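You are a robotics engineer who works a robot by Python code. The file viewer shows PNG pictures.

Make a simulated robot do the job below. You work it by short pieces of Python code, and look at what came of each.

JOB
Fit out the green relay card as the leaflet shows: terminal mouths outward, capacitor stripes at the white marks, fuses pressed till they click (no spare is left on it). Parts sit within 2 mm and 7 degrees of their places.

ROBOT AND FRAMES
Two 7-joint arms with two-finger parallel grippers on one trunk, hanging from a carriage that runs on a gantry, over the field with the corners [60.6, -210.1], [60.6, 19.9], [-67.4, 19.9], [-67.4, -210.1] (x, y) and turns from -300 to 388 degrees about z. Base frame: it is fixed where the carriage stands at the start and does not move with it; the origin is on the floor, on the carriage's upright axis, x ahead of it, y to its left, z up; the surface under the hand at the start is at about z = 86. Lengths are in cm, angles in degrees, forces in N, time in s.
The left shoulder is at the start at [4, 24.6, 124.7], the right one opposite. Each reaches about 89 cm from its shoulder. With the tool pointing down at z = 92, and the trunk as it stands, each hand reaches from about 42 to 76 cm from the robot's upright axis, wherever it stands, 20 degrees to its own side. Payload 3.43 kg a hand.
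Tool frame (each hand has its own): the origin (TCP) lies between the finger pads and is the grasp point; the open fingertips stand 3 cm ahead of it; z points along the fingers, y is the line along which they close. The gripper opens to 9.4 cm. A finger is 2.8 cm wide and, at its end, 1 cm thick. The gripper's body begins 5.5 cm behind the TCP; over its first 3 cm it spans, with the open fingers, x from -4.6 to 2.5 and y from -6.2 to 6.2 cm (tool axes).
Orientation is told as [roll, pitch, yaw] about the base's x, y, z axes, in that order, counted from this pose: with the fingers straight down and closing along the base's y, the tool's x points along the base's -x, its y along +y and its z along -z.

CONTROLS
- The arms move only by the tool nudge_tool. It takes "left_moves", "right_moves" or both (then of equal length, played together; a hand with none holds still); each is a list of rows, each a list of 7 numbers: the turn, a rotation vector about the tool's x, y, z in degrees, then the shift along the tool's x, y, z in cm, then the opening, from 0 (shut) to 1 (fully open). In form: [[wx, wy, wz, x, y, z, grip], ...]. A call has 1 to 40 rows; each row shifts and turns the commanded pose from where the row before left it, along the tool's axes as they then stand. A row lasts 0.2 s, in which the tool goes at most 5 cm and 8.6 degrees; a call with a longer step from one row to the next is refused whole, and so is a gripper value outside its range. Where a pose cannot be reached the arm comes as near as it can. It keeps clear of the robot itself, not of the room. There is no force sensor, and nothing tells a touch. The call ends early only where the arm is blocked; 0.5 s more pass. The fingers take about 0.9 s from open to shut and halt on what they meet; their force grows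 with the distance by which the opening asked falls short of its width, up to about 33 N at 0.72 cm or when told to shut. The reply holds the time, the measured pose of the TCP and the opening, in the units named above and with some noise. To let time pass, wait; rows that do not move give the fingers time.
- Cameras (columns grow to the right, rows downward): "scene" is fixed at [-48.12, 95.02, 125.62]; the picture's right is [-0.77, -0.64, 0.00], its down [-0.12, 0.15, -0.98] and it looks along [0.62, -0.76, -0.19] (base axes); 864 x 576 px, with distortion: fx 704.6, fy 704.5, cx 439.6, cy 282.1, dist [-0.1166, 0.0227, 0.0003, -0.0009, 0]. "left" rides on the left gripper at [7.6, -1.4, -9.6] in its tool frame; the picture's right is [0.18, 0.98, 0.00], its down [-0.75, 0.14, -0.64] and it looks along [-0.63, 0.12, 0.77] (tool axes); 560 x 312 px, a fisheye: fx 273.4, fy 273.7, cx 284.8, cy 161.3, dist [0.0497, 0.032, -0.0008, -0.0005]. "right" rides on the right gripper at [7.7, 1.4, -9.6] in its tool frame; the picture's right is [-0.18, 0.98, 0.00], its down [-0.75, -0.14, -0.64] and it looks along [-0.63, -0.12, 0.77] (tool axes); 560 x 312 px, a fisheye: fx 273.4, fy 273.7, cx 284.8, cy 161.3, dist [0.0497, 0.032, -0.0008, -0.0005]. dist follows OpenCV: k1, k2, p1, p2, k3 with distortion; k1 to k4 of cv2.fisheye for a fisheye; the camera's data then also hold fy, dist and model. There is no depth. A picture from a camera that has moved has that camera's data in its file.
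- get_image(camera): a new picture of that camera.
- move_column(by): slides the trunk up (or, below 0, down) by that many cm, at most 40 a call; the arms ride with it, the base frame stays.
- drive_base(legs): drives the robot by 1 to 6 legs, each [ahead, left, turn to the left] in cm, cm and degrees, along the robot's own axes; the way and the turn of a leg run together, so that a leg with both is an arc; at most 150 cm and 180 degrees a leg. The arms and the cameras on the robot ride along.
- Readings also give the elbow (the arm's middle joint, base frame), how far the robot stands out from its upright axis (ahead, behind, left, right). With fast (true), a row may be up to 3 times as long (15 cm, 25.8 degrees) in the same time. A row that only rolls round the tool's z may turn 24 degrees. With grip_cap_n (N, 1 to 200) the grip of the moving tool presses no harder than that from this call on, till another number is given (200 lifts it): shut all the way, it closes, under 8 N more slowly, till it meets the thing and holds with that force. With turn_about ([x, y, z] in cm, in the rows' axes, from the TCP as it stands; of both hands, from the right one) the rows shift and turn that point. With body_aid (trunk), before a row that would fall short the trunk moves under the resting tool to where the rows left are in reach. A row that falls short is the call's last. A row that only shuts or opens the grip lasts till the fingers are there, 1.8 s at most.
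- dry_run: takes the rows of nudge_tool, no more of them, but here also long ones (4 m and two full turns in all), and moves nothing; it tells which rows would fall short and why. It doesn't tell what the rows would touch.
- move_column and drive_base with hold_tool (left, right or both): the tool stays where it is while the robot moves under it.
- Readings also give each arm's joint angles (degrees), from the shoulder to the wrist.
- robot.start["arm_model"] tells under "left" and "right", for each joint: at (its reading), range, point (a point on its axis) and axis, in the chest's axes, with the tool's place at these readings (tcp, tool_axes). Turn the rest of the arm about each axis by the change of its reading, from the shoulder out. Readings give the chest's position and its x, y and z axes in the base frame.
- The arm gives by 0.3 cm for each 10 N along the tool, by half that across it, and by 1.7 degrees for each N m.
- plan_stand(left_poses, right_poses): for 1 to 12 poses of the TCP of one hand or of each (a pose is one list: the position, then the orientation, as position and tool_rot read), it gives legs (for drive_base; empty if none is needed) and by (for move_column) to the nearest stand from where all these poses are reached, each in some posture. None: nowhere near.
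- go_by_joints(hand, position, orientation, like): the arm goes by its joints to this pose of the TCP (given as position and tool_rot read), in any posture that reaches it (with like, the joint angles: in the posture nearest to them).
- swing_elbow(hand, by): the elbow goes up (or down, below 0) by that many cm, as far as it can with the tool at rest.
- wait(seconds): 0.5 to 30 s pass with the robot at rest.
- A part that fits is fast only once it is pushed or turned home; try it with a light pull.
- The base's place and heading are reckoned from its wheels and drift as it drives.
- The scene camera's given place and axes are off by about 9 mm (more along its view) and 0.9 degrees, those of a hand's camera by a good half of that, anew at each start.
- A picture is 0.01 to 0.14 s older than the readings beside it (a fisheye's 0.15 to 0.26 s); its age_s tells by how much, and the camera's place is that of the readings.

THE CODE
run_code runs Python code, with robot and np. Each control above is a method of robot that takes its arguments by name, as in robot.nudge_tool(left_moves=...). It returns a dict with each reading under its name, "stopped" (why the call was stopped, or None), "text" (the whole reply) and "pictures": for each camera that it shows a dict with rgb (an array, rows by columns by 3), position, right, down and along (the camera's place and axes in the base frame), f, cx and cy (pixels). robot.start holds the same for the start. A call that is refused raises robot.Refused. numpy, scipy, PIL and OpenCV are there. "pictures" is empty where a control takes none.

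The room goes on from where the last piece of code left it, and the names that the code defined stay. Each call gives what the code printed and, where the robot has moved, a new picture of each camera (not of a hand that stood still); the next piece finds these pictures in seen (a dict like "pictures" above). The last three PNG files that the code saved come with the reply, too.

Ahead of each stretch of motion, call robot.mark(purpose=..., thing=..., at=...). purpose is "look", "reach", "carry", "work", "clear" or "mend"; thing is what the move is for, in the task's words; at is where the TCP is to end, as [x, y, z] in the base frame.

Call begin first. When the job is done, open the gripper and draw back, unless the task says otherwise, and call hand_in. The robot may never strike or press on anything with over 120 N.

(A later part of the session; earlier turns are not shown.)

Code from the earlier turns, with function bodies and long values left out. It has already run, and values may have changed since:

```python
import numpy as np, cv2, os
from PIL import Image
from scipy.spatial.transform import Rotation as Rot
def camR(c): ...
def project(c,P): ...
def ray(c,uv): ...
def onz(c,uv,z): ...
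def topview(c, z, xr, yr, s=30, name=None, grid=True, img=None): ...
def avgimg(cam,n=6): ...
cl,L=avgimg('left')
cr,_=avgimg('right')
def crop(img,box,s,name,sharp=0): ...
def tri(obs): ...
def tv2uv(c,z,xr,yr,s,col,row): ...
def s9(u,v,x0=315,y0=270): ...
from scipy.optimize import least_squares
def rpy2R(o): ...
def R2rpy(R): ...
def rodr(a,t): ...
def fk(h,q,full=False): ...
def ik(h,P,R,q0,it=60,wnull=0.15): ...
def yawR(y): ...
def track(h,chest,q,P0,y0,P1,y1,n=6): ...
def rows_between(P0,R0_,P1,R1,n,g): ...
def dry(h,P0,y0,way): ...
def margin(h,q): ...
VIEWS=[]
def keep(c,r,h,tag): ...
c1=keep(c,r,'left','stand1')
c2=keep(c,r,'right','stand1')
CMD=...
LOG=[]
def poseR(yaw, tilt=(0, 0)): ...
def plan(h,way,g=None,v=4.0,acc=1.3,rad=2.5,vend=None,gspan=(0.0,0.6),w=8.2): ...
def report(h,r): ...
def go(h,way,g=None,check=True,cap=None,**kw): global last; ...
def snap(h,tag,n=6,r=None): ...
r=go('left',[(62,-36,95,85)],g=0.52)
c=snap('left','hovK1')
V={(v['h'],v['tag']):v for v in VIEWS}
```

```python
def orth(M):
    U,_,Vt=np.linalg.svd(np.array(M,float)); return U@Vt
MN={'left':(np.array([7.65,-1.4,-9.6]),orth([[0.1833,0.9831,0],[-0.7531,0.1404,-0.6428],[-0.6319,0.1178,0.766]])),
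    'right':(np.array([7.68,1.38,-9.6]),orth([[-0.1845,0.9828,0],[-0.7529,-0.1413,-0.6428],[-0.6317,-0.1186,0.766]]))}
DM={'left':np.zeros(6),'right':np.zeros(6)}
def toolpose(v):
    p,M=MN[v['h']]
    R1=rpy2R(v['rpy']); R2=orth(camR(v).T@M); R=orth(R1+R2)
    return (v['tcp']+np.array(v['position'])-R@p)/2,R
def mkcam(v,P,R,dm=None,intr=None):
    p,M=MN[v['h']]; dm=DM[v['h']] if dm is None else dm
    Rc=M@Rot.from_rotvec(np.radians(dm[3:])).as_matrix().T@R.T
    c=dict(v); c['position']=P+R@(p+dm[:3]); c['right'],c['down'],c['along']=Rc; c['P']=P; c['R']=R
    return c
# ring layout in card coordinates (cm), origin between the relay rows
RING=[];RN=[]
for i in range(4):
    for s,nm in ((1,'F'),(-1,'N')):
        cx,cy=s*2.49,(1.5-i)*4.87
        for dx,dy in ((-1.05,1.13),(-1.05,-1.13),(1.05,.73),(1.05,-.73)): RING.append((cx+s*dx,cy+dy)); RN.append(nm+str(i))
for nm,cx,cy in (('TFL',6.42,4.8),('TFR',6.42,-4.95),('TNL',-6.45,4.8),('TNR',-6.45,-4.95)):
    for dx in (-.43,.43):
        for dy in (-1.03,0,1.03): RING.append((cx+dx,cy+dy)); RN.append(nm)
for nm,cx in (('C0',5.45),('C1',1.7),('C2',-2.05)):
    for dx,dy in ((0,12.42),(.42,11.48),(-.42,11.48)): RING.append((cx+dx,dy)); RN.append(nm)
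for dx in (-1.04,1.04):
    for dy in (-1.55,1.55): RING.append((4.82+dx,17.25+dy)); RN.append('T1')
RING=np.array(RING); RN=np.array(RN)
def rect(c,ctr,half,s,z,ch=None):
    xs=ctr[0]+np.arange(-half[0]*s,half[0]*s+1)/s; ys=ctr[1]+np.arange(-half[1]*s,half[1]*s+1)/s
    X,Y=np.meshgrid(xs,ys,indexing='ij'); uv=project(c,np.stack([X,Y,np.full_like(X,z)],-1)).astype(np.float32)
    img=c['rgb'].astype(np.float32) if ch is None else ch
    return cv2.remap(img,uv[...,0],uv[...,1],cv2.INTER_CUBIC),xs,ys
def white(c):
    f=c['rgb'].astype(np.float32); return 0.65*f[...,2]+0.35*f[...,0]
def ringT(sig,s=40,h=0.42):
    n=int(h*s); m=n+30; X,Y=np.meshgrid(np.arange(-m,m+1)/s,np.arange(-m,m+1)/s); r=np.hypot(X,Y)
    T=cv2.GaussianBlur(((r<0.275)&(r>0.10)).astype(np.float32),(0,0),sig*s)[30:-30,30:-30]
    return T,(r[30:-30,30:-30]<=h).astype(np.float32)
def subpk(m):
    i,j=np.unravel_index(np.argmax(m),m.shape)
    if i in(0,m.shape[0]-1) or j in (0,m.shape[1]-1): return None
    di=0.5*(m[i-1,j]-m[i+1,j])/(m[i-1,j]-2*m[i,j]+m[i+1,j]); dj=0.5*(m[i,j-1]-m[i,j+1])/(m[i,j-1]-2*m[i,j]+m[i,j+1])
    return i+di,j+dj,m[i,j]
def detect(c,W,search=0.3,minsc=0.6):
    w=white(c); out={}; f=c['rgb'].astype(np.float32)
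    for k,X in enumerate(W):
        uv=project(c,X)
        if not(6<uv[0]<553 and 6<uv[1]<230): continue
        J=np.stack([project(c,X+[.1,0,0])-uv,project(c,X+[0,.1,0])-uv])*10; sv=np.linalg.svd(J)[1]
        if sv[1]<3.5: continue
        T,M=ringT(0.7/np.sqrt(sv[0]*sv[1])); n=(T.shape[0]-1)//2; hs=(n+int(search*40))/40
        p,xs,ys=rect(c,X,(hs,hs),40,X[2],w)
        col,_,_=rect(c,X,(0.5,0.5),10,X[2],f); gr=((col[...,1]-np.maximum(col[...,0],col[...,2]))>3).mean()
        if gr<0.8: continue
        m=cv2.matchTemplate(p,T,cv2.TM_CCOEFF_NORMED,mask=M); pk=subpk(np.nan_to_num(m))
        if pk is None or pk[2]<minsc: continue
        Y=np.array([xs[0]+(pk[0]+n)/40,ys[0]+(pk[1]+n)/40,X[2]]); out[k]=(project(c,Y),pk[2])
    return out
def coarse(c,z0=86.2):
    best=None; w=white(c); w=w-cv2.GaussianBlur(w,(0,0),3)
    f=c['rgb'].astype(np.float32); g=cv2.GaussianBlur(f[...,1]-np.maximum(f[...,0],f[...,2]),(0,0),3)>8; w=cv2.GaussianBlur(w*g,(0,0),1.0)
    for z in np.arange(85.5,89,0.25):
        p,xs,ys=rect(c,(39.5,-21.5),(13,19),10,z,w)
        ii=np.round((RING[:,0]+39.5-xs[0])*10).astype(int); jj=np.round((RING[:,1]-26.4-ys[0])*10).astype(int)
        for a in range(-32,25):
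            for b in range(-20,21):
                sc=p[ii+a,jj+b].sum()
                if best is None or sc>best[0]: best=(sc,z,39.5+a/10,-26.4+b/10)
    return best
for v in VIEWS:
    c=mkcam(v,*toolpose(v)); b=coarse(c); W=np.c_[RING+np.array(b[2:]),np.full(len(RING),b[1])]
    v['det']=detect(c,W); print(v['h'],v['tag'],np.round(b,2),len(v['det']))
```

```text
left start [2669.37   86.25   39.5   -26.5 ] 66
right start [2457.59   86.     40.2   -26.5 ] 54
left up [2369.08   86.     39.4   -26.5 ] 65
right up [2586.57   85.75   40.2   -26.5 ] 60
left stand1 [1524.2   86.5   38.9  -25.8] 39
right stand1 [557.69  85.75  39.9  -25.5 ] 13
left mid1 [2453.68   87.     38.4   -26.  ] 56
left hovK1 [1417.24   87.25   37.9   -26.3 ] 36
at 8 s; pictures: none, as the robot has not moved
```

```python
from scipy.sparse import lil_matrix
for v in VIEWS: v['st']=0 if v['tag'] in('start','up') else 1
BD=dict(B=np.array([39.,-26.3,86.5,0,0,0]),ring=RING.copy(),drift={0:np.zeros(3),1:np.zeros(3)})
def boardW(pts,B=None):
    B=BD['B'] if B is None else B; pts=np.atleast_2d(pts)
    if pts.shape[1]==2: pts=np.c_[pts,np.zeros(len(pts))]
    return pts@Rot.from_rotvec(np.radians(B[3:])).as_matrix().T+B[:3]
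def adjpose(v,dv,dr):
    P,R=v['tp']; 
    if np.any(dr):
        Rz=Rot.from_rotvec([0,0,np.radians(dr[2])]).as_matrix(); o=np.array([20,-20,0.]); P=Rz@(P-o)+o+np.r_[dr[:2],0]; R=Rz@R
    return P+dv[:3],Rot.from_rotvec(np.radians(dv[3:])).as_matrix()@R
def bundle(views,ref=1,extra=None,verbose=True,sp=0.05,sr=0.08,freering=True):
    views=[v for v in views if len(v.get('det',{}))>=3]
    for v in views: v['tp']=toolpose(v)
    sts=sorted(set(v['st'] for v in views)-{ref}); nR=len(RING)
    x0=np.r_[DM['left'],DM['right'],BD['B'],np.concatenate([BD['drift'].get(s,np.zeros(3)) for s in sts]) if sts else [],(BD['ring']-RING).ravel(),np.concatenate([v.get('dv',np.zeros(6)) for v in views])]
    o1=18; o2=o1+3*len(sts); o3=o2+2*nR
    def unpack(x): 
        dr={s:x[o1+3*i:o1+3*i+3] for i,s in enumerate(sts)}; dr[ref]=np.zeros(3)
        return dict(left=x[:6],right=x[6:12]),x[12:18],dr,RING+x[o2:o3].reshape(-1,2),x[o3:].reshape(-1,6)
    obs=[(np.array(list(v['det'])),np.array([d[0] for d in v['det'].values()])) for v in views]
    def vres(i,dm,B,dr,W,dv):
        v=views[i]; c=mkcam(v,*adjpose(v,dv[i],dr[v['st']]),dm[v['h']]); e=(project(c,W[obs[i][0]])-obs[i][1]).ravel()/0.25
        return np.sign(e)*np.sqrt(2*(np.sqrt(1+e*e)-1))*1.0
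    def res(x):
        dm,B,dr,rg,dv=unpack(x); W=boardW(rg,B)
        out=[vres(i,dm,B,dr,W,dv) for i in range(len(views))]
        out+=[x[:3]/.4,x[3:6]/.5,x[6:9]/.4,x[9:12]/.5,B[3:5]/.05,x[o1:o2]/.5,x[o2:o3]/.06,(dv/np.array([sp]*3+[sr]*3)).ravel()]
        if extra: out.append(extra(dm))
        return np.concatenate(out)
    m=len(res(x0)); S=lil_matrix((m,len(x0)),dtype=int); r0=0
    for i,v in enumerate(views):
        n=2*len(obs[i][0]); S[r0:r0+n,:o2]=1; S[r0:r0+n,o3+6*i:o3+6*i+6]=1
        for j,k in enumerate(obs[i][0]): S[r0+2*j:r0+2*j+2,o2+2*k:o2+2*k+2]=1
        r0+=n
    idx=list(range(12))+[15,16]+list(range(o1,len(x0)))
    for j,k in enumerate(idx): S[r0+j,k]=1
    S[r0+len(idx):,:12]=1
    from scipy.optimize._numdiff import approx_derivative,group_columns
    S=S.tocsr(); grp=group_columns(S); x=x0
    for it in range(8):
        J=approx_derivative(res,x,method='2-point',abs_step=1e-5,sparsity=(S,grp)); f=res(x)
        Hm=(J.T@J).toarray(); dx=-np.linalg.solve(Hm+1e-6*np.eye(len(x)),J.T@f); x=x+dx
        if np.abs(dx).max()<2e-4: break
    C=np.sqrt(np.diag(np.linalg.inv(Hm+1e-6*np.eye(len(x)))))
    dm,B,dr,rg,dv=unpack(x); DM.update(dm); BD.update(B=B,ring=rg,drift=dr); W=boardW(rg,B)
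    if verbose:
        print('left',dm['left'].round(3),'+-',C[:6].round(3)); print('right',dm['right'].round(3),'+-',C[6:12].round(3)); print('B',B.round(3),'+-',C[12:18].round(3),{k:d.round(2) for k,d in dr.items()})
    for i,v in enumerate(views):
        v['dv']=dv[i]; c=vcam(v); e=project(c,W[obs[i][0]])-obs[i][1]
        if verbose: print(' ',v['h'],v['tag'],len(e),'rms %.2f'%np.sqrt((e**2).mean()),dv[i].round(2))
def vcam(v):
    v['tp']=toolpose(v); return mkcam(v,*adjpose(v,v.get('dv',np.zeros(6)),BD['drift'].get(v.get('st',STAND),np.zeros(3))))
STAND=1
bundle(VIEWS)
for v in VIEWS: v['det']=detect(vcam(v),boardW(BD['ring']),search=0.2)
bundle(VIEWS)
```

```text
left [ 0.14  -0.053  0.158  0.607  0.103  0.238] +- [0.099 0.114 0.288 0.068 0.118 0.264]
right [ 0.83  -0.826 -0.16  -0.265 -0.232 -0.403] +- [0.226 0.149 0.288 0.141 0.187 0.26 ]
B [ 3.8775e+01 -2.6299e+01  8.6307e+01 -9.2000e-02  1.3000e-02 -2.6200e-01] +- [0.089 0.099 0.29  0.047 0.048 0.276] {0: array([-0.36,  0.78, -0.11]), 1: array([0., 0., 0.])}
  left start 66 rms 0.10 [-0.   -0.05 -0.02  0.04 -0.   -0.02]
  right start 54 rms 0.98 [-0.02  0.   -0.02  0.    0.03  0.01]
  left up 65 rms 0.12 [ 0.02  0.07  0.13 -0.03 -0.1   0.02]
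  right up 60 rms 0.72 [ 0.01 -0.01  0.03  0.02 -0.03  0.02]
  left stand1 39 rms 0.15 [ 0.01 -0.04  0.16  0.15 -0.01 -0.04]
  right stand1 13 rms 0.52 [ 0.01 -0.01 -0.   -0.01 -0.01 -0.01]
  left mid1 56 rms 2.05 [-0.08  0.05 -0.06 -0.    0.05  0.09]
  left hovK1 36 rms 3.08 [ 0.07 -0.01 -0.22 -0.1  -0.2  -0.05]
left [ 0.671 -0.486  0.062  0.211 -0.12  -0.142] +- [0.131 0.132 0.291 0.09  0.159 0.273]
right [ 1.225 -0.916 -0.072 -0.169 -0.318 -0.611] +- [0.233 0.159 0.291 0.149 0.199 0.272]
B [ 3.8330e+01 -2.6370e+01  8.6168e+01 -2.3000e-02  2.0000e-02  1.4500e-01] +- [0.104 0.104 0.292 0.049 0.049 0.29 ] {0: array([-0.6 ,  0.74,  0.03]), 1: array([0., 0., 0.])}
  left start 66 rms 0.10 [-0.01 -0.04 -0.07  0.04  0.04 -0.01]
  left up 65 rms 0.11 [ 0.01  0.05  0.1  -0.04 -0.06  0.01]
  right up 42 rms 0.08 [-0.01 -0.01  0.    0.01 -0.02  0.  ]
  left stand1 39 rms 0.09 [-0.01  0.    0.01  0.04  0.    0.  ]
  right stand1 10 rms 0.09 [-0.01 -0.    0.    0.    0.01  0.02]
  left hovK1 3 rms 0.17 [ 0.03 -0.01 -0.04 -0.01 -0.04  0.  ]
at 8 s; pictures: none, as the robot has not moved
```

```python
import inspect
def bundle(views,ref=1,extra=None,verbose=True,sp=0.05,sr=0.08,robust=False,spx=0.2,show=99):
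    views=[v for v in views if len(v.get('det',{}))>=3]
    for v in views: v['tp']=toolpose(v)
    sts=sorted(set(v['st'] for v in views)-{ref}); nR=len(RING)
    x0=np.r_[DM['left'],DM['right'],BD['B'],np.concatenate([BD['drift'].get(s,np.zeros(3)) for s in sts]) if sts else [],(BD['ring']-RING).ravel(),np.concatenate([v.get('dv',np.zeros(6)) for v in views])]
    o1=18; o2=o1+3*len(sts); o3=o2+2*nR
    def unpack(x): 
        dr={s:x[o1+3*i:o1+3*i+3] for i,s in enumerate(sts)}; dr[ref]=np.zeros(3)
        return dict(left=x[:6],right=x[6:12]),x[12:18],dr,RING+x[o2:o3].reshape(-1,2),x[o3:].reshape(-1,6)
    obs=[(np.array(list(v['det'])),np.array([d[0] for d in v['det'].values()])) for v in views]
    wts=[np.ones(2*len(o[0])) for o in obs]
    def vres(i,dm,B,dr,W,dv):
        v=views[i]; c=mkcam(v,*adjpose(v,dv[i],dr[v['st']]),dm[v['h']]); return (project(c,W[obs[i][0]])-obs[i][1]).ravel()/spx
    def res(x):
        dm,B,dr,rg,dv=unpack(x); W=boardW(rg,B)
        out=[vres(i,dm,B,dr,W,dv)*wts[i] for i in range(len(views))]
        out+=[x[:3]/.5,x[3:6]/.5,x[6:9]/.5,x[9:12]/.5,B[3:5]/.05,x[o1:o2]/.7,x[o2:o3]/.06,(dv/np.array([sp]*3+[sr]*3)).ravel()]
        if extra: out.append(extra(dm))
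        return np.concatenate(out)
    m=len(res(x0)); S=lil_matrix((m,len(x0)),dtype=int); r0=0
    for i,v in enumerate(views):
        n=2*len(obs[i][0]); S[r0:r0+n,:o2]=1; S[r0:r0+n,o3+6*i:o3+6*i+6]=1
        for j,k in enumerate(obs[i][0]): S[r0+2*j:r0+2*j+2,o2+2*k:o2+2*k+2]=1
        r0+=n
    idx=list(range(12))+[15,16]+list(range(o1,len(x0)))
    for j,k in enumerate(idx): S[r0+j,k]=1
    if r0+len(idx)<m: S[r0+len(idx):,:12]=1
    from scipy.optimize._numdiff import approx_derivative,group_columns
    S=S.tocsr(); grp=group_columns(S); x=x0
    for it in range(8):
        J=approx_derivative(res,x,method='2-point',abs_step=1e-5,sparsity=(S,grp)); f=res(x)
        Hm=(J.T@J).toarray(); dx=-np.linalg.solve(Hm+1e-6*np.eye(len(x)),J.T@f); x=x+dx
        if it>=1:
            dm,B,dr,rg,dv=unpack(x); W=boardW(rg,B)
            for i in range(len(views)): wts[i]=1/np.sqrt(1+(vres(i,dm,B,dr,W,dv)/2)**2)
        if it>2 and np.abs(dx).max()<1e-3: break
    C=np.sqrt(np.diag(np.linalg.inv(Hm+1e-6*np.eye(len(x)))))
    dm,B,dr,rg,dv=unpack(x); DM.update(dm); BD.update(B=B,ring=rg,drift=dr); W=boardW(rg,B)
    if verbose:
        print('left',dm['left'].round(3),'+-',C[:6].round(3)); print('right',dm['right'].round(3),'+-',C[6:12].round(3)); print('B',B.round(3),'+-',C[12:18].round(3),{k:d.round(2) for k,d in dr.items()})
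    for i,v in enumerate(views):
        v['dv']=dv[i]; c=vcam(v); e=project(c,W[obs[i][0]])-obs[i][1]
        if verbose and i>=len(views)-show: print(' ',v['h'],v['tag'],len(e),'rms %.2f'%np.sqrt((e**2).mean()),dv[i].round(2))
np.set_printoptions(suppress=True,linewidth=170)
DM={'left':np.zeros(6),'right':np.zeros(6)}
for v in VIEWS:
    v.pop('dv',None)
    c=mkcam(v,*toolpose(v)); b=coarse(c); W=np.c_[RING+np.array(b[2:]),np.full(len(RING),b[1])]
    v['det']=detect(c,W)
bundle(VIEWS)
for v in VIEWS: v['det']=detect(vcam(v),boardW(BD['ring']),search=0.2)
bundle(VIEWS)
```

```text
left [ 0.457 -0.523  0.135  0.495 -0.13   0.171] +- [0.084 0.109 0.355 0.058 0.074 0.279]
right [ 1.306 -1.091 -0.17  -0.198 -0.518 -0.356] +- [0.227 0.138 0.355 0.087 0.11  0.278]
B [ 38.625 -26.655  86.49   -0.129  -0.078  -0.234] +- [0.068 0.093 0.356 0.044 0.044 0.286] {0: array([-0.37,  0.8 , -0.1 ]), 1: array([0., 0., 0.])}
  left start 66 rms 0.11 [ 0.01 -0.05  0.04 -0.01  0.   -0.02]
  right start 54 rms 0.19 [-0.03 -0.   -0.04 -0.03  0.03  0.01]
  left up 65 rms 0.14 [ 0.01  0.08  0.21 -0.09 -0.1   0.01]
  right up 60 rms 0.11 [ 0.01 -0.01  0.02 -0.   -0.03  0.02]
  left stand1 39 rms 0.14 [ 0.01 -0.04  0.2   0.21 -0.01 -0.05]
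  right stand1 13 rms 0.09 [ 0.    0.01  0.02  0.05 -0.02 -0.01]
  left mid1 56 rms 0.10 [-0.08  0.04 -0.12 -0.01  0.01  0.07]
  left hovK1 36 rms 0.14 [ 0.07 -0.01 -0.33 -0.1  -0.11 -0.01]
left [ 0.458 -0.524  0.136  0.496 -0.134  0.17 ] +- [0.084 0.109 0.355 0.058 0.074 0.279]
right [ 1.302 -1.093 -0.171 -0.199 -0.514 -0.356] +- [0.227 0.138 0.355 0.087 0.11  0.278]
B [ 38.626 -26.656  86.49   -0.129  -0.078  -0.233] +- [0.068 0.093 0.356 0.044 0.044 0.286] {0: array([-0.37,  0.8 , -0.1 ]), 1: array([0., 0., 0.])}
  left start 66 rms 0.11 [ 0.01 -0.05  0.04 -0.01  0.   -0.02]
  right start 53 rms 0.20 [-0.03 -0.01 -0.04 -0.03  0.03  0.01]
  left up 65 rms 0.14 [ 0.01  0.08  0.21 -0.09 -0.1   0.01]
  right up 61 rms 0.11 [ 0.01 -0.01  0.02 -0.01 -0.03  0.02]
  left stand1 39 rms 0.14 [ 0.01 -0.04  0.2   0.21 -0.01 -0.05]
  right stand1 13 rms 0.09 [ 0.    0.01  0.02  0.05 -0.02 -0.01]
  left mid1 56 rms 0.10 [-0.08  0.04 -0.12 -0.02  0.01  0.07]
  left hovK1 36 rms 0.14 [ 0.07 -0.01 -0.33 -0.09 -0.11 -0.01]
at 8 s; pictures: none, as the robot has not moved
```

```python
LV=[v for v in VIEWS if v['h']=='left']
def freefit(views,intr_free):
    nR=len(RING)
    def cams(x):
        out=[]
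        for i,v in enumerate(views):
            c=mkcam(v,*adjpose(v,x[5+2*nR+6*i:5+2*nR+6*i+6],BD['drift'][v['st']]))
            c['f']=v['f']*(1+x[0]/100); c['fy']=v['fy']*(1+x[0]/100+x[4]/100); c['cx']=v['cx']+x[1]; c['cy']=v['cy']+x[2]; c['dist']=v['dist']+[x[3]/100,0,0,0]; out.append(c)
        return out
    def res(x):
        W=boardW(RING+x[5:5+2*nR].reshape(-1,2)); o=[]
        for c,v in zip(cams(x),views):
            o.append((project(c,W[list(v['det'])])-np.array([d[0] for d in v['det'].values()])).ravel()/0.12)
        return np.concatenate(o+[x[:5]/(np.array([3,5,5,3,.5]) if intr_free else 1e-4),x[5:5+2*nR]/0.04,x[5+2*nR:]/3])
    s=least_squares(res,np.zeros(5+2*nR+6*len(views)),method='lm'); C=np.sqrt(np.diag(np.linalg.inv(s.jac.T@s.jac)))
    print('cost',round(s.cost,1),'intr',s.x[:5].round(2),C[:5].round(2))
    for i,(c,v) in enumerate(zip(cams(s.x),views)): print('  ',v['tag'],s.x[5+2*nR+6*i:][:6].round(2),(c['position']-v['position']).round(2),C[5+2*nR+6*i:][:6].round(2))
    return s
s=freefit(LV,False); s=freefit(LV,True)
for v in LV: print(v['tag'],(fk('left',v['q'])[0]+np.array([0,0.05,124.69] if v['tag']=='start' else [0,0,129.68] if v['tag']=='up' else [11.94,-30.02,129.67])-v['tp'][0]).round(2))
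```

```text
cost 182.4 intr [ 0. -0. -0. -0. -0.] [0. 0. 0. 0. 0.]
   start [-0.08 -0.19  0.4   0.38  0.07  0.09] [-0.83 -0.01  0.21] [0.06 0.04 0.05 0.08 0.1  0.05]
   up [-0.07 -0.08  0.65  0.31 -0.    0.11] [-0.83  0.08  0.55] [0.08 0.06 0.06 0.09 0.12 0.05]
   stand1 [-0.41 -0.36  0.3   0.62 -0.66 -0.05] [-0.93 -0.95  0.12] [0.15 0.09 0.08 0.15 0.23 0.05]
   mid1 [-0.07 -0.03 -0.06  0.05 -0.03  0.08] [-0.02 -0.75 -0.19] [0.03 0.02 0.04 0.07 0.09 0.04]
   hovK1 [ 0.09  0.07 -0.52 -0.11  0.27  0.14] [ 0.64 -0.41 -0.67] [0.02 0.03 0.04 0.05 0.05 0.05]
cost 179.6 intr [ 0.46  0.13  0.28 -0.01 -0.33] [0.92 1.69 2.18 0.41 0.41]
   start [-0.01 -0.05  0.49  0.14  0.2  -0.  ] [-0.74  0.18  0.33] [0.41 0.19 0.28 0.3  0.44 0.17]
   up [0.02 0.09 0.75 0.05 0.15 0.02] [-0.71  0.31  0.68] [0.47 0.21 0.31 0.31 0.44 0.16]
   stand1 [-0.2  -0.38  0.46  0.71 -0.31  0.04] [-0.66 -1.    0.32] [0.51 0.16 0.32 0.39 0.52 0.18]
   mid1 [0.04 0.01 0.01 0.02 0.31 0.24] [ 0.16 -0.72 -0.09] [0.2  0.27 0.21 0.43 0.38 0.21]
   hovK1 [ 0.13  0.09 -0.46 -0.22  0.48  0.35] [ 0.74 -0.36 -0.6 ] [0.13 0.18 0.14 0.44 0.34 0.28]
start [ 0.12  0.02 -0.02]
up [0.03 0.07 0.05]
stand1 [0.15 0.01 0.04]
mid1 [ 0.1   0.1  -0.01]
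hovK1 [ 0.03  0.15 -0.04]
at 8 s; pictures: none, as the robot has not moved
```

```python
def bundle(views,ref=1,extra=None,verbose=True,sp=0.05,sr=0.08,spx=0.17,show=99,sring=0.05):
    views=[v for v in views if len(v.get('det',{}))>=3]
    for v in views: v['tp']=toolpose(v)
    sts=sorted(set(v['st'] for v in views)-{ref}); nR=len(RING); sc0=BD.get('sc',np.zeros(2))
    x0=np.r_[DM['left'],DM['right'],BD['B'],sc0,np.concatenate([BD['drift'].get(s,np.zeros(3)) for s in sts]) if sts else [],(BD['ring']/(1+sc0/100)-RING).ravel(),np.concatenate([v.get('dv',np.zeros(6)) for v in views])]
    o1=20; o2=o1+3*len(sts); o3=o2+2*nR
    def unpack(x): 
        dr={s:x[o1+3*i:o1+3*i+3] for i,s in enumerate(sts)}; dr[ref]=np.zeros(3)
        return dict(left=x[:6],right=x[6:12]),x[12:18],dr,(RING+x[o2:o3].reshape(-1,2))*(1+x[18:20]/100),x[o3:].reshape(-1,6)
    obs=[(np.array(list(v['det'])),np.array([d[0] for d in v['det'].values()])) for v in views]
    wts=[np.ones(2*len(o[0])) for o in obs]
    def vres(i,dm,B,dr,W,dv):
        v=views[i]; c=mkcam(v,*adjpose(v,dv[i],dr[v['st']]),dm[v['h']]); return (project(c,W[obs[i][0]])-obs[i][1]).ravel()/spx
    def res(x):
        dm,B,dr,rg,dv=unpack(x); W=boardW(rg,B)
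        out=[vres(i,dm,B,dr,W,dv)*wts[i] for i in range(len(views))]
        out+=[x[:3]/.5,x[3:6]/.5,x[6:9]/.5,x[9:12]/.5,B[3:5]/.05,x[o1:o2]/.7,x[o2:o3]/sring,(dv/np.array([sp]*3+[sr]*3)).ravel()]
        if extra: out.append(extra(dm))
        return np.concatenate(out)
    m=len(res(x0)); S=lil_matrix((m,len(x0)),dtype=int); r0=0
    for i,v in enumerate(views):
        n=2*len(obs[i][0]); S[r0:r0+n,:o2]=1; S[r0:r0+n,o3+6*i:o3+6*i+6]=1
        for j,k in enumerate(obs[i][0]): S[r0+2*j:r0+2*j+2,o2+2*k:o2+2*k+2]=1
        r0+=n
    idx=list(range(12))+[15,16]+list(range(o1,len(x0)))
    for j,k in enumerate(idx): S[r0+j,k]=1
    if r0+len(idx)<m: S[r0+len(idx):,:12]=1
    from scipy.optimize._numdiff import approx_derivative,group_columns
    S=S.tocsr(); grp=group_columns(S); x=x0
    for it in range(8):
        J=approx_derivative(res,x,method='2-point',abs_step=1e-5,sparsity=(S,grp)); f=res(x)
        Hm=(J.T@J).toarray(); dx=-np.linalg.solve(Hm+1e-6*np.eye(len(x)),J.T@f); x=x+dx
        if it>=1:
            dm,B,dr,rg,dv=unpack(x); W=boardW(rg,B)
            for i in range(len(views)): wts[i]=1/np.sqrt(1+(vres(i,dm,B,dr,W,dv)/2)**2)
        if it>2 and np.abs(dx).max()<1e-3: break
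    C=np.sqrt(np.diag(np.linalg.inv(Hm+1e-6*np.eye(len(x)))))
    dm,B,dr,rg,dv=unpack(x); DM.update(dm); BD['drift'].update(dr); BD.update(B=B,ring=rg,sc=x[18:20]); W=boardW(rg,B)
    if verbose:
        print('left',dm['left'].round(3),'+-',C[:6].round(3)); print('right',dm['right'].round(3),'+-',C[6:12].round(3)); print('B',B.round(3),'+-',C[12:18].round(3),'sc',x[18:20].round(2),C[18:20].round(2),{k:d.round(2) for k,d in dr.items()})
    for i,v in enumerate(views):
        v['dv']=dv[i]; c=vcam(v); e=project(c,W[obs[i][0]])-obs[i][1]
        if verbose and i>=len(views)-show: print(' ',v['h'],v['tag'],len(e),'rms %.2f'%np.sqrt((e**2).mean()),dv[i].round(2))
bundle(VIEWS)
for n in dict.fromkeys(RN): print(n,BD['ring'][RN==n].mean(0).round(3),(BD['ring'][RN==n]-BD['ring'][RN==n].mean(0)).round(2).tolist())
```

```text
left [-0.254 -0.326  0.125  0.191 -0.216  0.139] +- [0.093 0.106 0.355 0.059 0.069 0.282]
right [ 0.41   0.435 -0.129 -0.292 -0.519 -0.314] +- [0.227 0.168 0.355 0.082 0.101 0.281]
B [ 39.303 -26.575  87.778  -0.016  -0.011  -0.235] +- [0.076 0.09  0.366 0.044 0.043 0.287] sc [-4.13 -3.83] [0.28 0.26] {0: array([ 0.09, -0.27, -0.04]), 1: array([0., 0., 0.])}
  left start 66 rms 0.11 [ 0.01 -0.05  0.   -0.01  0.03 -0.02]
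  right start 53 rms 0.19 [-0.02  0.    0.03  0.02 -0.    0.01]
  left up 65 rms 0.13 [-0.    0.04  0.07 -0.04 -0.03  0.01]
  right up 61 rms 0.11 [ 0.01  0.   -0.04 -0.02 -0.01  0.  ]
  left stand1 39 rms 0.11 [ 0.    0.03 -0.03  0.06 -0.02 -0.06]
  right stand1 13 rms 0.08 [-0.    0.    0.01  0.   -0.   -0.01]
  left mid1 56 rms 0.09 [ 0.01 -0.06 -0.05 -0.04 -0.03  0.06]
  left hovK1 36 rms 0.08 [-0.02  0.03  0.   -0.01  0.04  0.01]
F0 [2.395 7.016] [[-1.01, 1.09], [-1.0, -1.09], [1.0, 0.7], [1.01, -0.7]]
N0 [-2.385  7.023] [[1.01, 1.09], [0.99, -1.09], [-1.0, 0.7], [-1.0, -0.7]]
F1 [2.389 2.331] [[-1.0, 1.1], [-1.01, -1.09], [1.01, 0.7], [1.0, -0.7]]
N1 [-2.388  2.341] [[1.0, 1.09], [1.0, -1.09], [-1.0, 0.69], [-1.0, -0.7]]
F2 [ 2.379 -2.354] [[-1.01, 1.09], [-1.0, -1.09], [1.0, 0.7], [1.0, -0.7]]
N2 [-2.391 -2.345] [[1.01, 1.09], [1.0, -1.1], [-1.0, 0.7], [-1.01, -0.69]]
F3 [ 2.377 -7.042] [[-1.0, 1.1], [-1.0, -1.1], [1.0, 0.7], [1.0, -0.7]]
N3 [-2.396 -7.035] [[1.0, 1.09], [1.0, -1.1], [-1.0, 0.7], [-1.01, -0.69]]
TFL [6.169 4.611] [[-0.44, -0.99], [-0.43, 0.01], [-0.43, 0.99], [0.44, -1.0], [0.42, 0.0], [0.44, 0.98]]
TFR [ 6.177 -4.756] [[-0.44, -0.99], [-0.43, 0.01], [-0.42, 1.0], [0.43, -1.0], [0.43, -0.0], [0.43, 0.99]]
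TNL [-6.172  4.632] [[-0.39, -1.0], [-0.45, 0.0], [-0.39, 0.99], [0.39, -0.99], [0.41, 0.0], [0.43, 0.99]]
TNR [-6.177 -4.736] [[-0.44, -1.0], [-0.43, 0.0], [-0.42, 0.99], [0.41, -0.99], [0.42, 0.0], [0.45, 1.0]]
C0 [ 5.195 11.342] [[0.0, 0.59], [0.41, -0.3], [-0.41, -0.29]]
C1 [ 1.614 11.347] [[0.01, 0.58], [0.39, -0.29], [-0.4, -0.29]]
C2 [-1.984 11.359] [[0.0, 0.58], [0.4, -0.29], [-0.4, -0.29]]
T1 [ 4.606 16.581] [[-1.0, -1.48], [-1.0, 1.49], [1.0, -1.5], [1.0, 1.49]]
at 8 s; pictures: none, as the robot has not moved
```

```python
def zoom(c,box,s,name=None,gam=1.0,marks=(),lines=(),tick=10,sharp=0):
    x0,y0,x1,y1=[int(b) for b in box]; x0=max(x0,0); y0=max(y0,0)
    im=crop(c['rgb'],(x0,y0,x1,y1),s,None,sharp); im=np.ascontiguousarray((255*(im/255.)**gam).astype(np.uint8))
    f=lambda p:(int(round(((p[0]-x0+.5)*s-.5)*16)),int(round(((p[1]-y0+.5)*s-.5)*16)))
    if tick:
        for x in range(-(-x0//tick)*tick,x1,tick): u=f((x,0))[0]//16; cv2.line(im,(u,0),(u,8),(255,255,0),1); cv2.putText(im,str(x),(u-14,22),0,0.42,(255,255,0),1)
        for y in range(-(-y0//tick)*tick,y1,tick): u=f((0,y))[1]//16; cv2.line(im,(0,u),(8,u),(255,255,0),1); cv2.putText(im,str(y),(10,u+4),0,0.42,(255,255,0),1)
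    for p in marks: cv2.circle(im,f(p),3*16,(255,0,0),1,cv2.LINE_AA,4)
    for L in lines:
        col=(0,255,255)
        if isinstance(L,tuple): L,col=L
        cv2.polylines(im,[np.array([f(p) for p in L])],False,col,1,cv2.LINE_AA,4)
    if name: Image.fromarray(im).save(name)
    return im
V={(v['h'],v['tag']):v for v in VIEWS}
A=[zoom(V['left',t],b,8,gam=0.6) for t,b in (('stand1',(165,70,225,170)),('mid1',(185,70,245,170)),('hovK1',(205,70,265,170)))]
Image.fromarray(np.hstack(A)).save('a.png')
A=[zoom(V['left',t],b,8,gam=0.6) for t,b in (('start',(360,95,420,195)),('mid1',(342,95,402,195)),('hovK1',(325,95,385,195)))]
Image.fromarray(np.hstack(A)).save('b.png')
zoom(seen['scene'],(400,235,470,325),11,'c.png',gam=0.6);
```

```text
at 8 s; pictures: a.png, b.png, c.png
```

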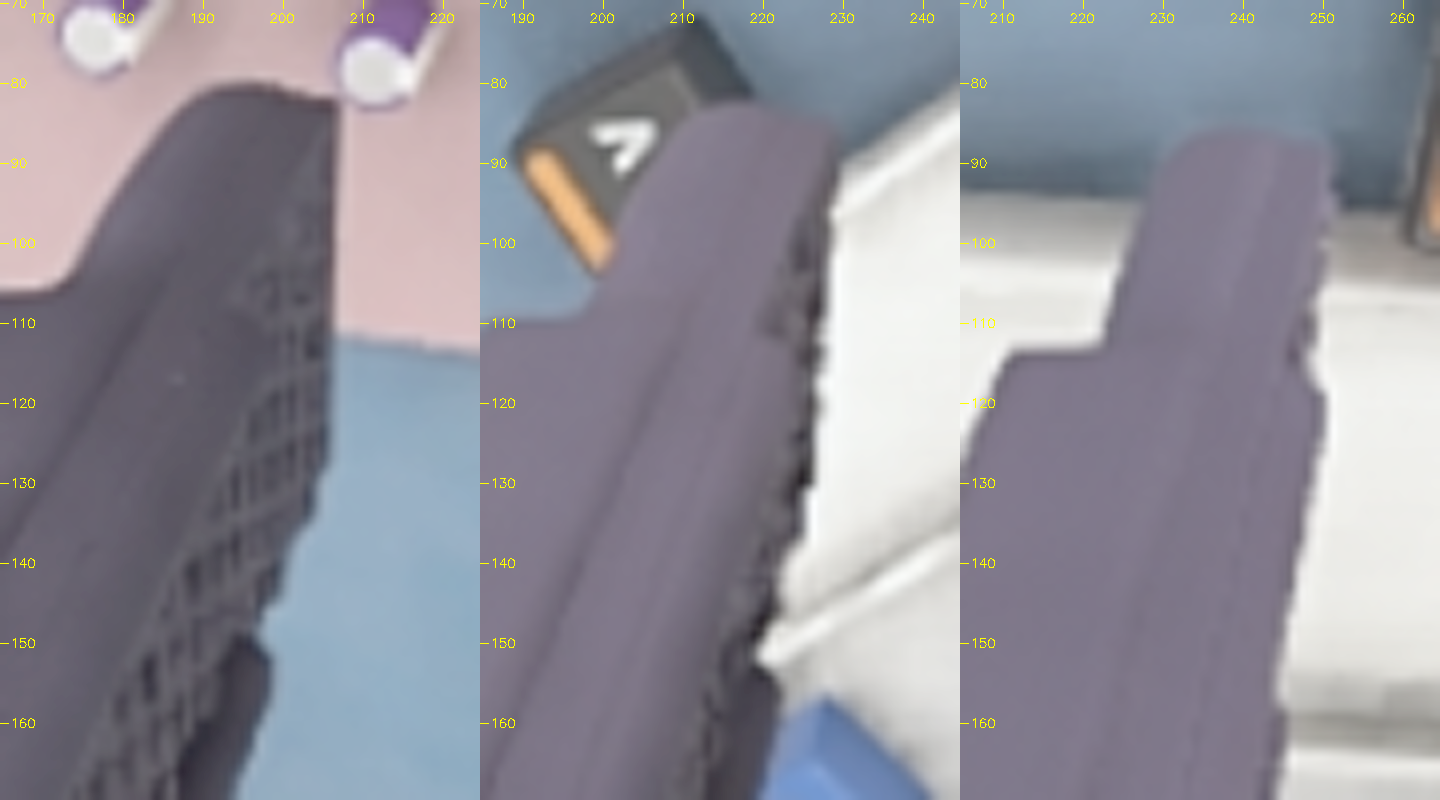

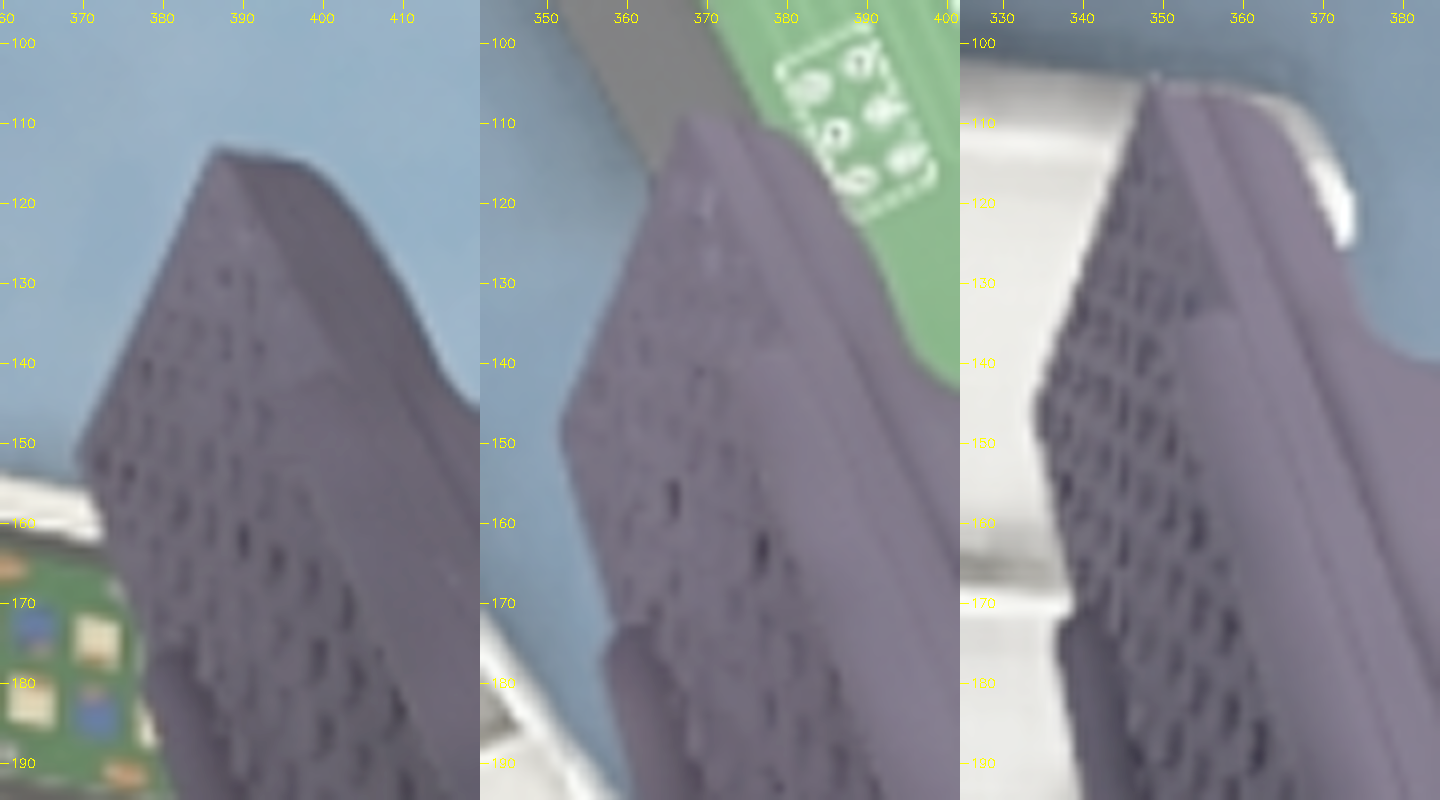

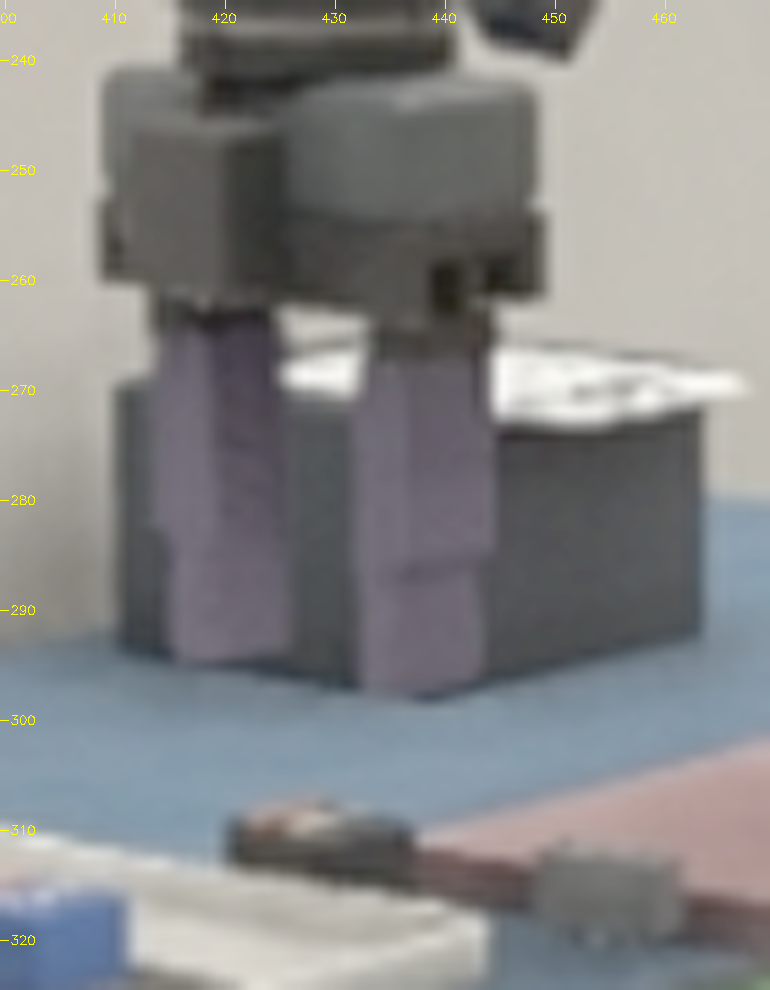

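```python
FO=[(-1,1,9.4,(207.0,82.2)),(-1,1,7.07,(230.0,85.0)),(-1,1,4.90,(251.3,87.7)),(-1,-1,9.4,(205.9,127.0)),
    (1,1,9.4,(386.3,112.8)),(1,1,7.07,(367.0,108.7)),(1,1,4.90,(348.3,104.7)),(1,-1,9.4,(369.0,151.0)),(1,-1,7.07,(351.3,148.0)),(1,-1,4.90,(333.7,145.3))]
def toolcam(h,dm=None): return mkcam(V[h,'start'],np.zeros(3),np.eye(3),dm)
def fres(dm,p):
    c=toolcam('left',dm)
    return (project(c,[[p[0] if sx>0 else p[1],sy*(w/2+p[2]),p[3]] for sy,sx,w,_ in FO])-np.array([o[3] for o in FO])).ravel()
s=least_squares(lambda x:np.r_[fres(np.r_[DM['left'][0],x[4],DM['left'][2:5],x[5]],x[:4])],[1.3,-1.3,0,3,-.3,0]); print(s.x.round(3),s.fun.round(2),np.sqrt(np.diag(np.linalg.inv(s.jac.T@s.jac))).round(3)*0.3)
```

```text
[ 1.374 -1.338  0.084  3.062 -0.466  0.298] [ 0.12 -0.13 -0.21  0.03 -0.14  0.35  0.27 -0.4   0.09 -0.18  0.04 -0.17 -0.22  0.    0.2   0.17 -0.1   0.22  0.01  0.11] [0.0354 0.051  0.0222 0.0726 0.0159 0.0834]
at 8 s; pictures: none, as the robot has not moved
```

```python
old=BD['ring'].copy()
R2=RING.copy(); k=0
for i in range(4):
    for s_ in (1,-1):
        for dx,dy in ((-1.0,1.1),(-1.0,-1.1),(1.0,.7),(1.0,-.7)): R2[k]=(s_*2.4+s_*dx,(1.5-i)*4.7+dy); k+=1
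A=np.linalg.lstsq(np.c_[old[:32],np.ones(32)],R2[:32],rcond=None)[0]; new=np.c_[old,np.ones(len(old))]@A
for n in list(dict.fromkeys(RN))[8:]: print(n,new[RN==n].mean(0).round(3),(new[RN==n]-new[RN==n].mean(0)).round(3).tolist())
R2[32:]=new[32:]
for n in ('TFL','TFR','TNL','TNR'):
    R2[RN==n]=new[RN==n].mean(0)+np.array([(dx,dy) for dx in (-.43,.43) for dy in (-1,0,1)])
RING=R2; BD['ring']=RING.copy(); BD['sc']=np.zeros(2)
def fextra(dm): return fres(dm['left'],[1.356,-1.356,0.075,3.0])/0.35
_b=bundle
def calib(views=None,**kw):
    _b(VIEWS if views is None else views,extra=fextra,sring=0.015,**kw)
calib()
print(fextra(DM).round(1))
c=vcam(V['left','hovK1'])
zoom(c,(250,40,330,120),12,'a.png',gam=0.55)
c2=vcam(V['left','mid1'])
zoom(c2,(170,15,260,115),10,'b.png',gam=0.55);
```

```text
TFL [6.193 4.645] [[-0.438, -0.99], [-0.432, 0.01], [-0.435, 0.989], [0.446, -1.002], [0.421, 0.004], [0.437, 0.989]]
TFR [ 6.21  -4.751] [[-0.437, -0.993], [-0.43, 0.005], [-0.422, 1.004], [0.431, -1.006], [0.43, -0.001], [0.428, 0.991]]
TNL [-6.201  4.643] [[-0.394, -1.002], [-0.449, 0.002], [-0.396, 0.997], [0.394, -0.993], [0.41, 0.002], [0.435, 0.995]]
TNR [-6.196 -4.753] [[-0.438, -1.007], [-0.431, 0.003], [-0.419, 0.994], [0.413, -0.992], [0.419, 0.003], [0.456, 1.0]]
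C0 [ 5.207 11.394] [[0.0, 0.589], [0.408, -0.296], [-0.408, -0.292]]
C1 [ 1.612 11.393] [[0.005, 0.581], [0.396, -0.29], [-0.402, -0.291]]
C2 [-2.003 11.398] [[0.003, 0.586], [0.4, -0.293], [-0.403, -0.293]]
T1 [ 4.61  16.648] [[-1.0, -1.49], [-1.008, 1.493], [1.003, -1.5], [1.005, 1.496]]
left [-0.282 -0.487  0.101  0.131 -0.264  0.195] +- [0.019 0.019 0.022 0.053 0.064 0.086]
right [ 0.389  0.308 -0.145 -0.335 -0.554 -0.24 ] +- [0.093 0.095 0.065 0.079 0.098 0.114]
B [ 39.432 -26.626  87.805   0.014  -0.01   -0.357] +- [0.045 0.047 0.07  0.042 0.042 0.098] sc [-0.39 -0.29] [0.2 0.2] {0: array([ 0.16, -0.19, -0.02]), 1: array([0., 0., 0.])}
  left start 66 rms 0.11 [ 0.01 -0.04  0.03 -0.01  0.03 -0.02]
  right start 53 rms 0.20 [-0.02 -0.    0.03  0.01  0.    0.02]
  left up 65 rms 0.12 [ 0.    0.05  0.09 -0.04 -0.03  0.01]
  right up 61 rms 0.11 [ 0.01 -0.01 -0.04 -0.03 -0.    0.01]
  left stand1 39 rms 0.11 [ 0.04  0.08 -0.05  0.09 -0.07 -0.06]
  right stand1 13 rms 0.08 [ 0.01  0.01  0.01  0.02 -0.02 -0.02]
  left mid1 56 rms 0.10 [ 0.   -0.04 -0.05 -0.07 -0.04  0.07]
  left hovK1 36 rms 0.08 [-0.05 -0.05 -0.01 -0.05  0.01  0.05]
[ 0.3 -0.8 -0.5 -0.2 -0.1  0.8  0.5 -1.3  0.3 -0.3  0.1 -0.3 -0.7  0.1  0.3  0.8 -0.6  0.9 -0.4  0.5]
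at 8 s; pictures: a.png, b.png
```

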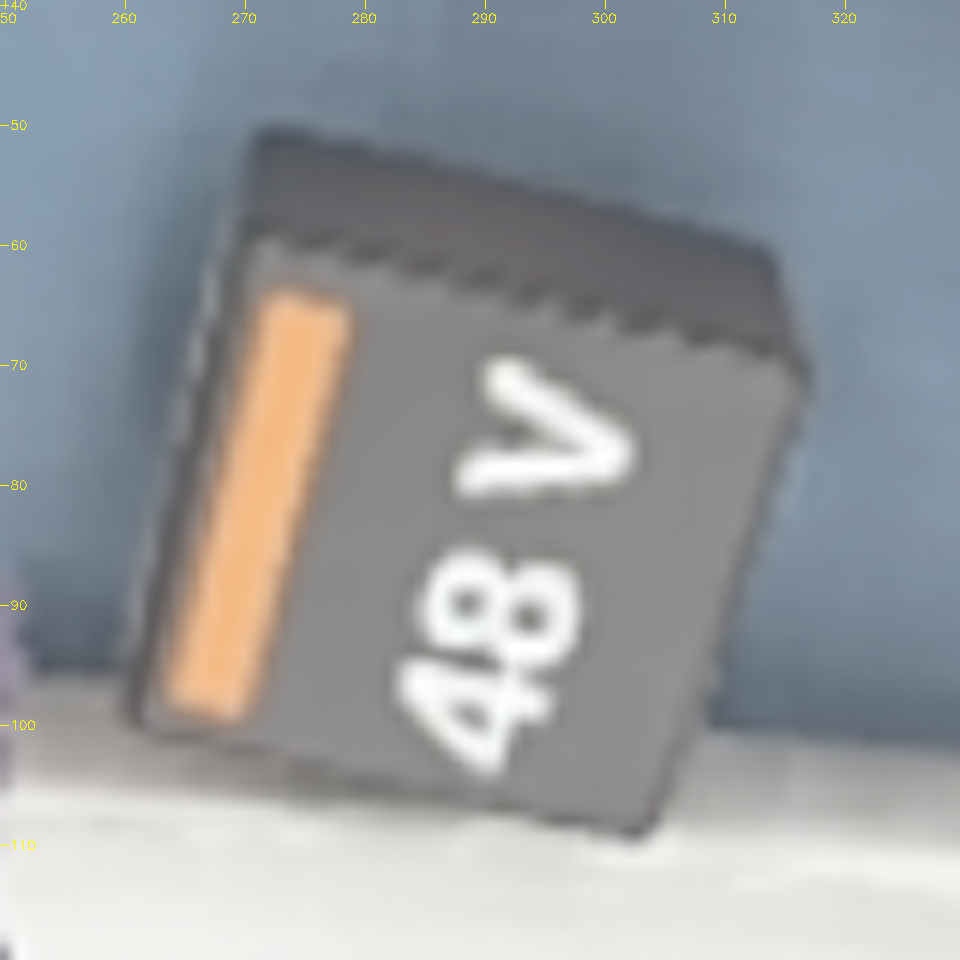

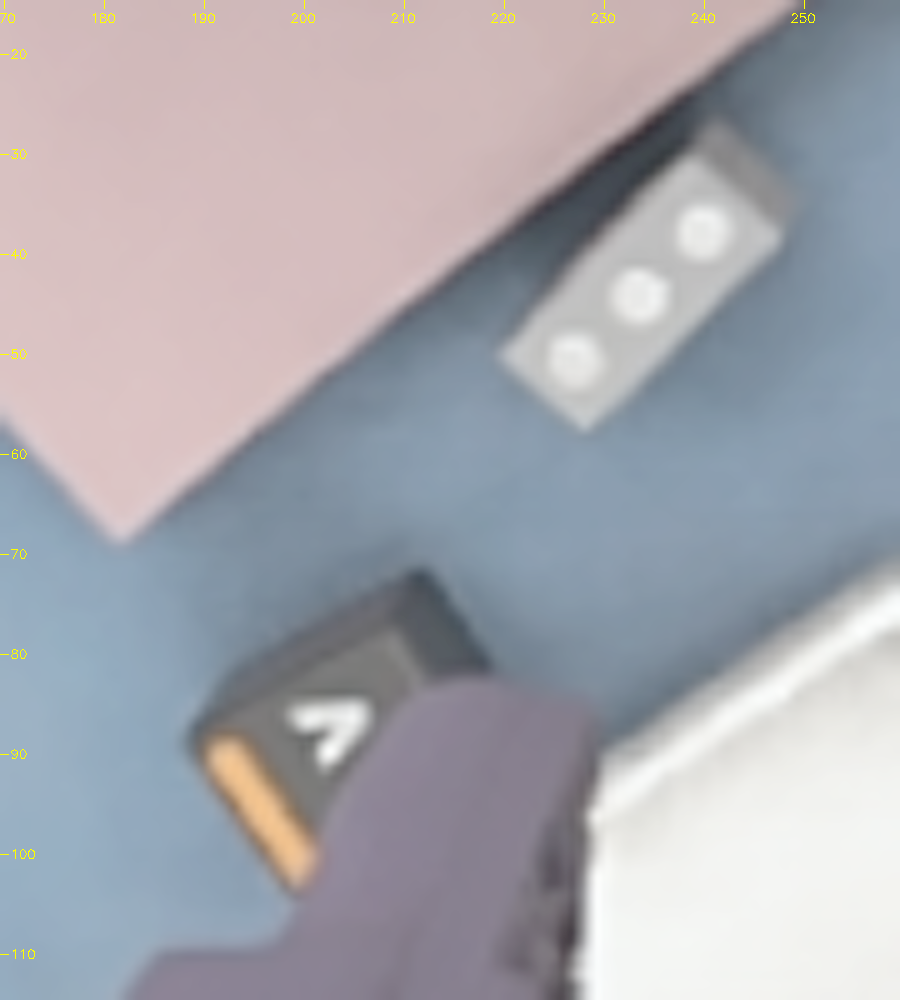

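```python
cH=vcam(V['left','hovK1']); cM=vcam(V['left','mid1'])
for n,a,b in (('stripe near',(275.5,64.2),(192,88.3)),('stripe far',(266.6,99.5),(200.3,103.2)),('V apex',(302.3,78),(206.6,86)),('s1',(375.7,61.5),(227.0,50.7)),('s2',(390.3,62),(233.5,44.2)),('s3',(405,62.3),(240,37.8)),('mat corner',(282.5,22),(181.7,69.3))):
    X,e=tri([(cH,a),(cM,b)]); print(n,X.round(2),e)
z=88.75
print(onz(cH,[(268.0,58.3),(317.5,70.0),(304,110),(260,100.8)],z).round(2))
print(onz(cH,[(272,63.5),(279,65),(270,100),(263.3,98.8)],z).round(2))
for zb in (86.4,86.6,86.8): print(onz(cH,[(271,49.5),(314,59.7)],zb).round(2),onz(cM,[(212,71)],zb).round(2))
topview(cH,z,(57,66),(-41,-32),s=100,name='a.png');
```

```text
stripe near [ 63.28 -37.78  88.3 ] [array([ 0.1, -0.3]), array([0.1, 0.2])]
stripe far [ 63.6  -35.77  88.91] [array([ 1.4, -2.6]), array([0.2, 1.6])]
V apex [ 61.56 -37.03  88.47] [array([-0.3,  0.6]), array([-0.1, -0.3])]
s1 [ 57.09 -38.69  88.3 ] [array([-0. ,  0.1]), array([-0., -0.])]
s2 [ 56.1  -38.8   88.25] [array([ 0. , -0.1]), array([0., 0.])]
s3 [ 55.12 -38.95  88.28] [array([-0.1,  0.1]), array([-0. , -0.1])]
mat corner [ 63.07 -40.18  87.35] [array([-0.1,  0.4]), array([-0.1, -0.2])]
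[[ 63.75 -38.26  88.75]
 [ 60.73 -37.8   88.75]
 [ 61.19 -34.94  88.75]
 [ 64.1  -35.37  88.75]]
[[ 63.49 -37.95  88.75]
 [ 63.07 -37.89  88.75]
 [ 63.46 -35.48  88.75]
 [ 63.89 -35.53  88.75]]
[[ 63.66 -38.1   86.4 ]
 [ 60.7  -37.65  86.4 ]] [[ 60.8  -37.64  86.4 ]]
[[ 63.66 -38.16  86.6 ]
 [ 60.73 -37.72  86.6 ]] [[ 60.71 -37.67  86.6 ]]
[[ 63.65 -38.22  86.8 ]
 [ 60.76 -37.79  86.8 ]] [[ 60.62 -37.7   86.8 ]]
at 8 s; pictures: a.png
```

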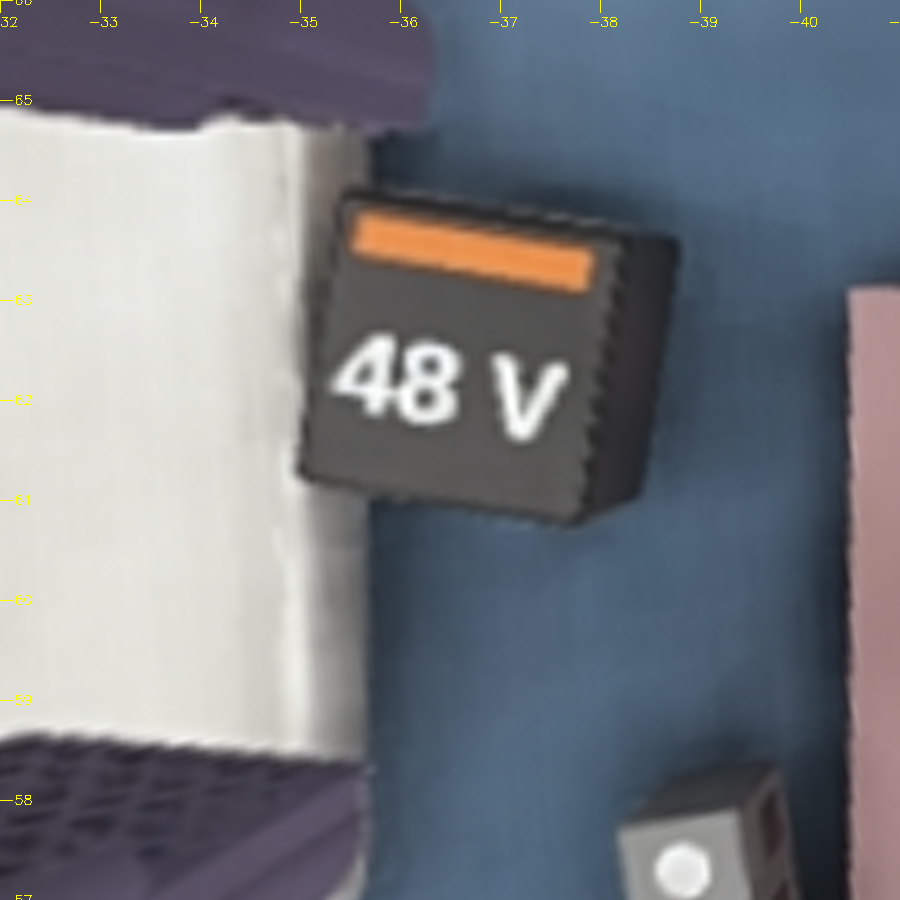

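```python
def sweep(views,ctr,half,zs,s=20,ch=None):
    out=[]
    for z in zs:
        ps=[]
        for c in views:
            p,_,_=rect(c,ctr,half,s,z,c['rgb'].astype(np.float32).mean(2) if ch is None else ch(c)); p=cv2.GaussianBlur(p,(0,0),1.5); p=p-cv2.GaussianBlur(p,(0,0),10); ps.append(p/np.linalg.norm(p))
        out.append(np.mean([(ps[i]*ps[j]).sum() for i in range(len(ps)) for j in range(i)]))
    return np.array(out)
ims=[]
for key in (('left','hovK1'),('left','mid1'),('left','stand1'),('right','stand1')):
    ims.append(topview(vcam(V[key]),87.2,(54,66),(-39,-32),s=52))
Image.fromarray(np.hstack(ims)).save('a.png')
zs=np.arange(87.8,89.2,0.05)
for n,ctr,vs in (('blue near',(61.6,-25.4),('hovK1','mid1','stand1')),('beige near',(61.6,-19.6),('mid1','stand1')),('black',(62.3,-36.4),('hovK1','stand1')),('blackfar',(78,-25),('hovK1','stand1'))):
    sc=sweep([vcam(V['left',t]) for t in vs],ctr,(1.2,1.2),zs); print(n,zs[sc.argmax()].round(2),sc.max().round(2))
topview(cM,88.6,(54,74),(-36,-5),s=45,name='b.png');
```

```text
blue near 88.85 0.88
beige near 89.0 0.63
black 88.5 0.9
blackfar 88.5 0.92
at 8 s; pictures: a.png, b.png
```

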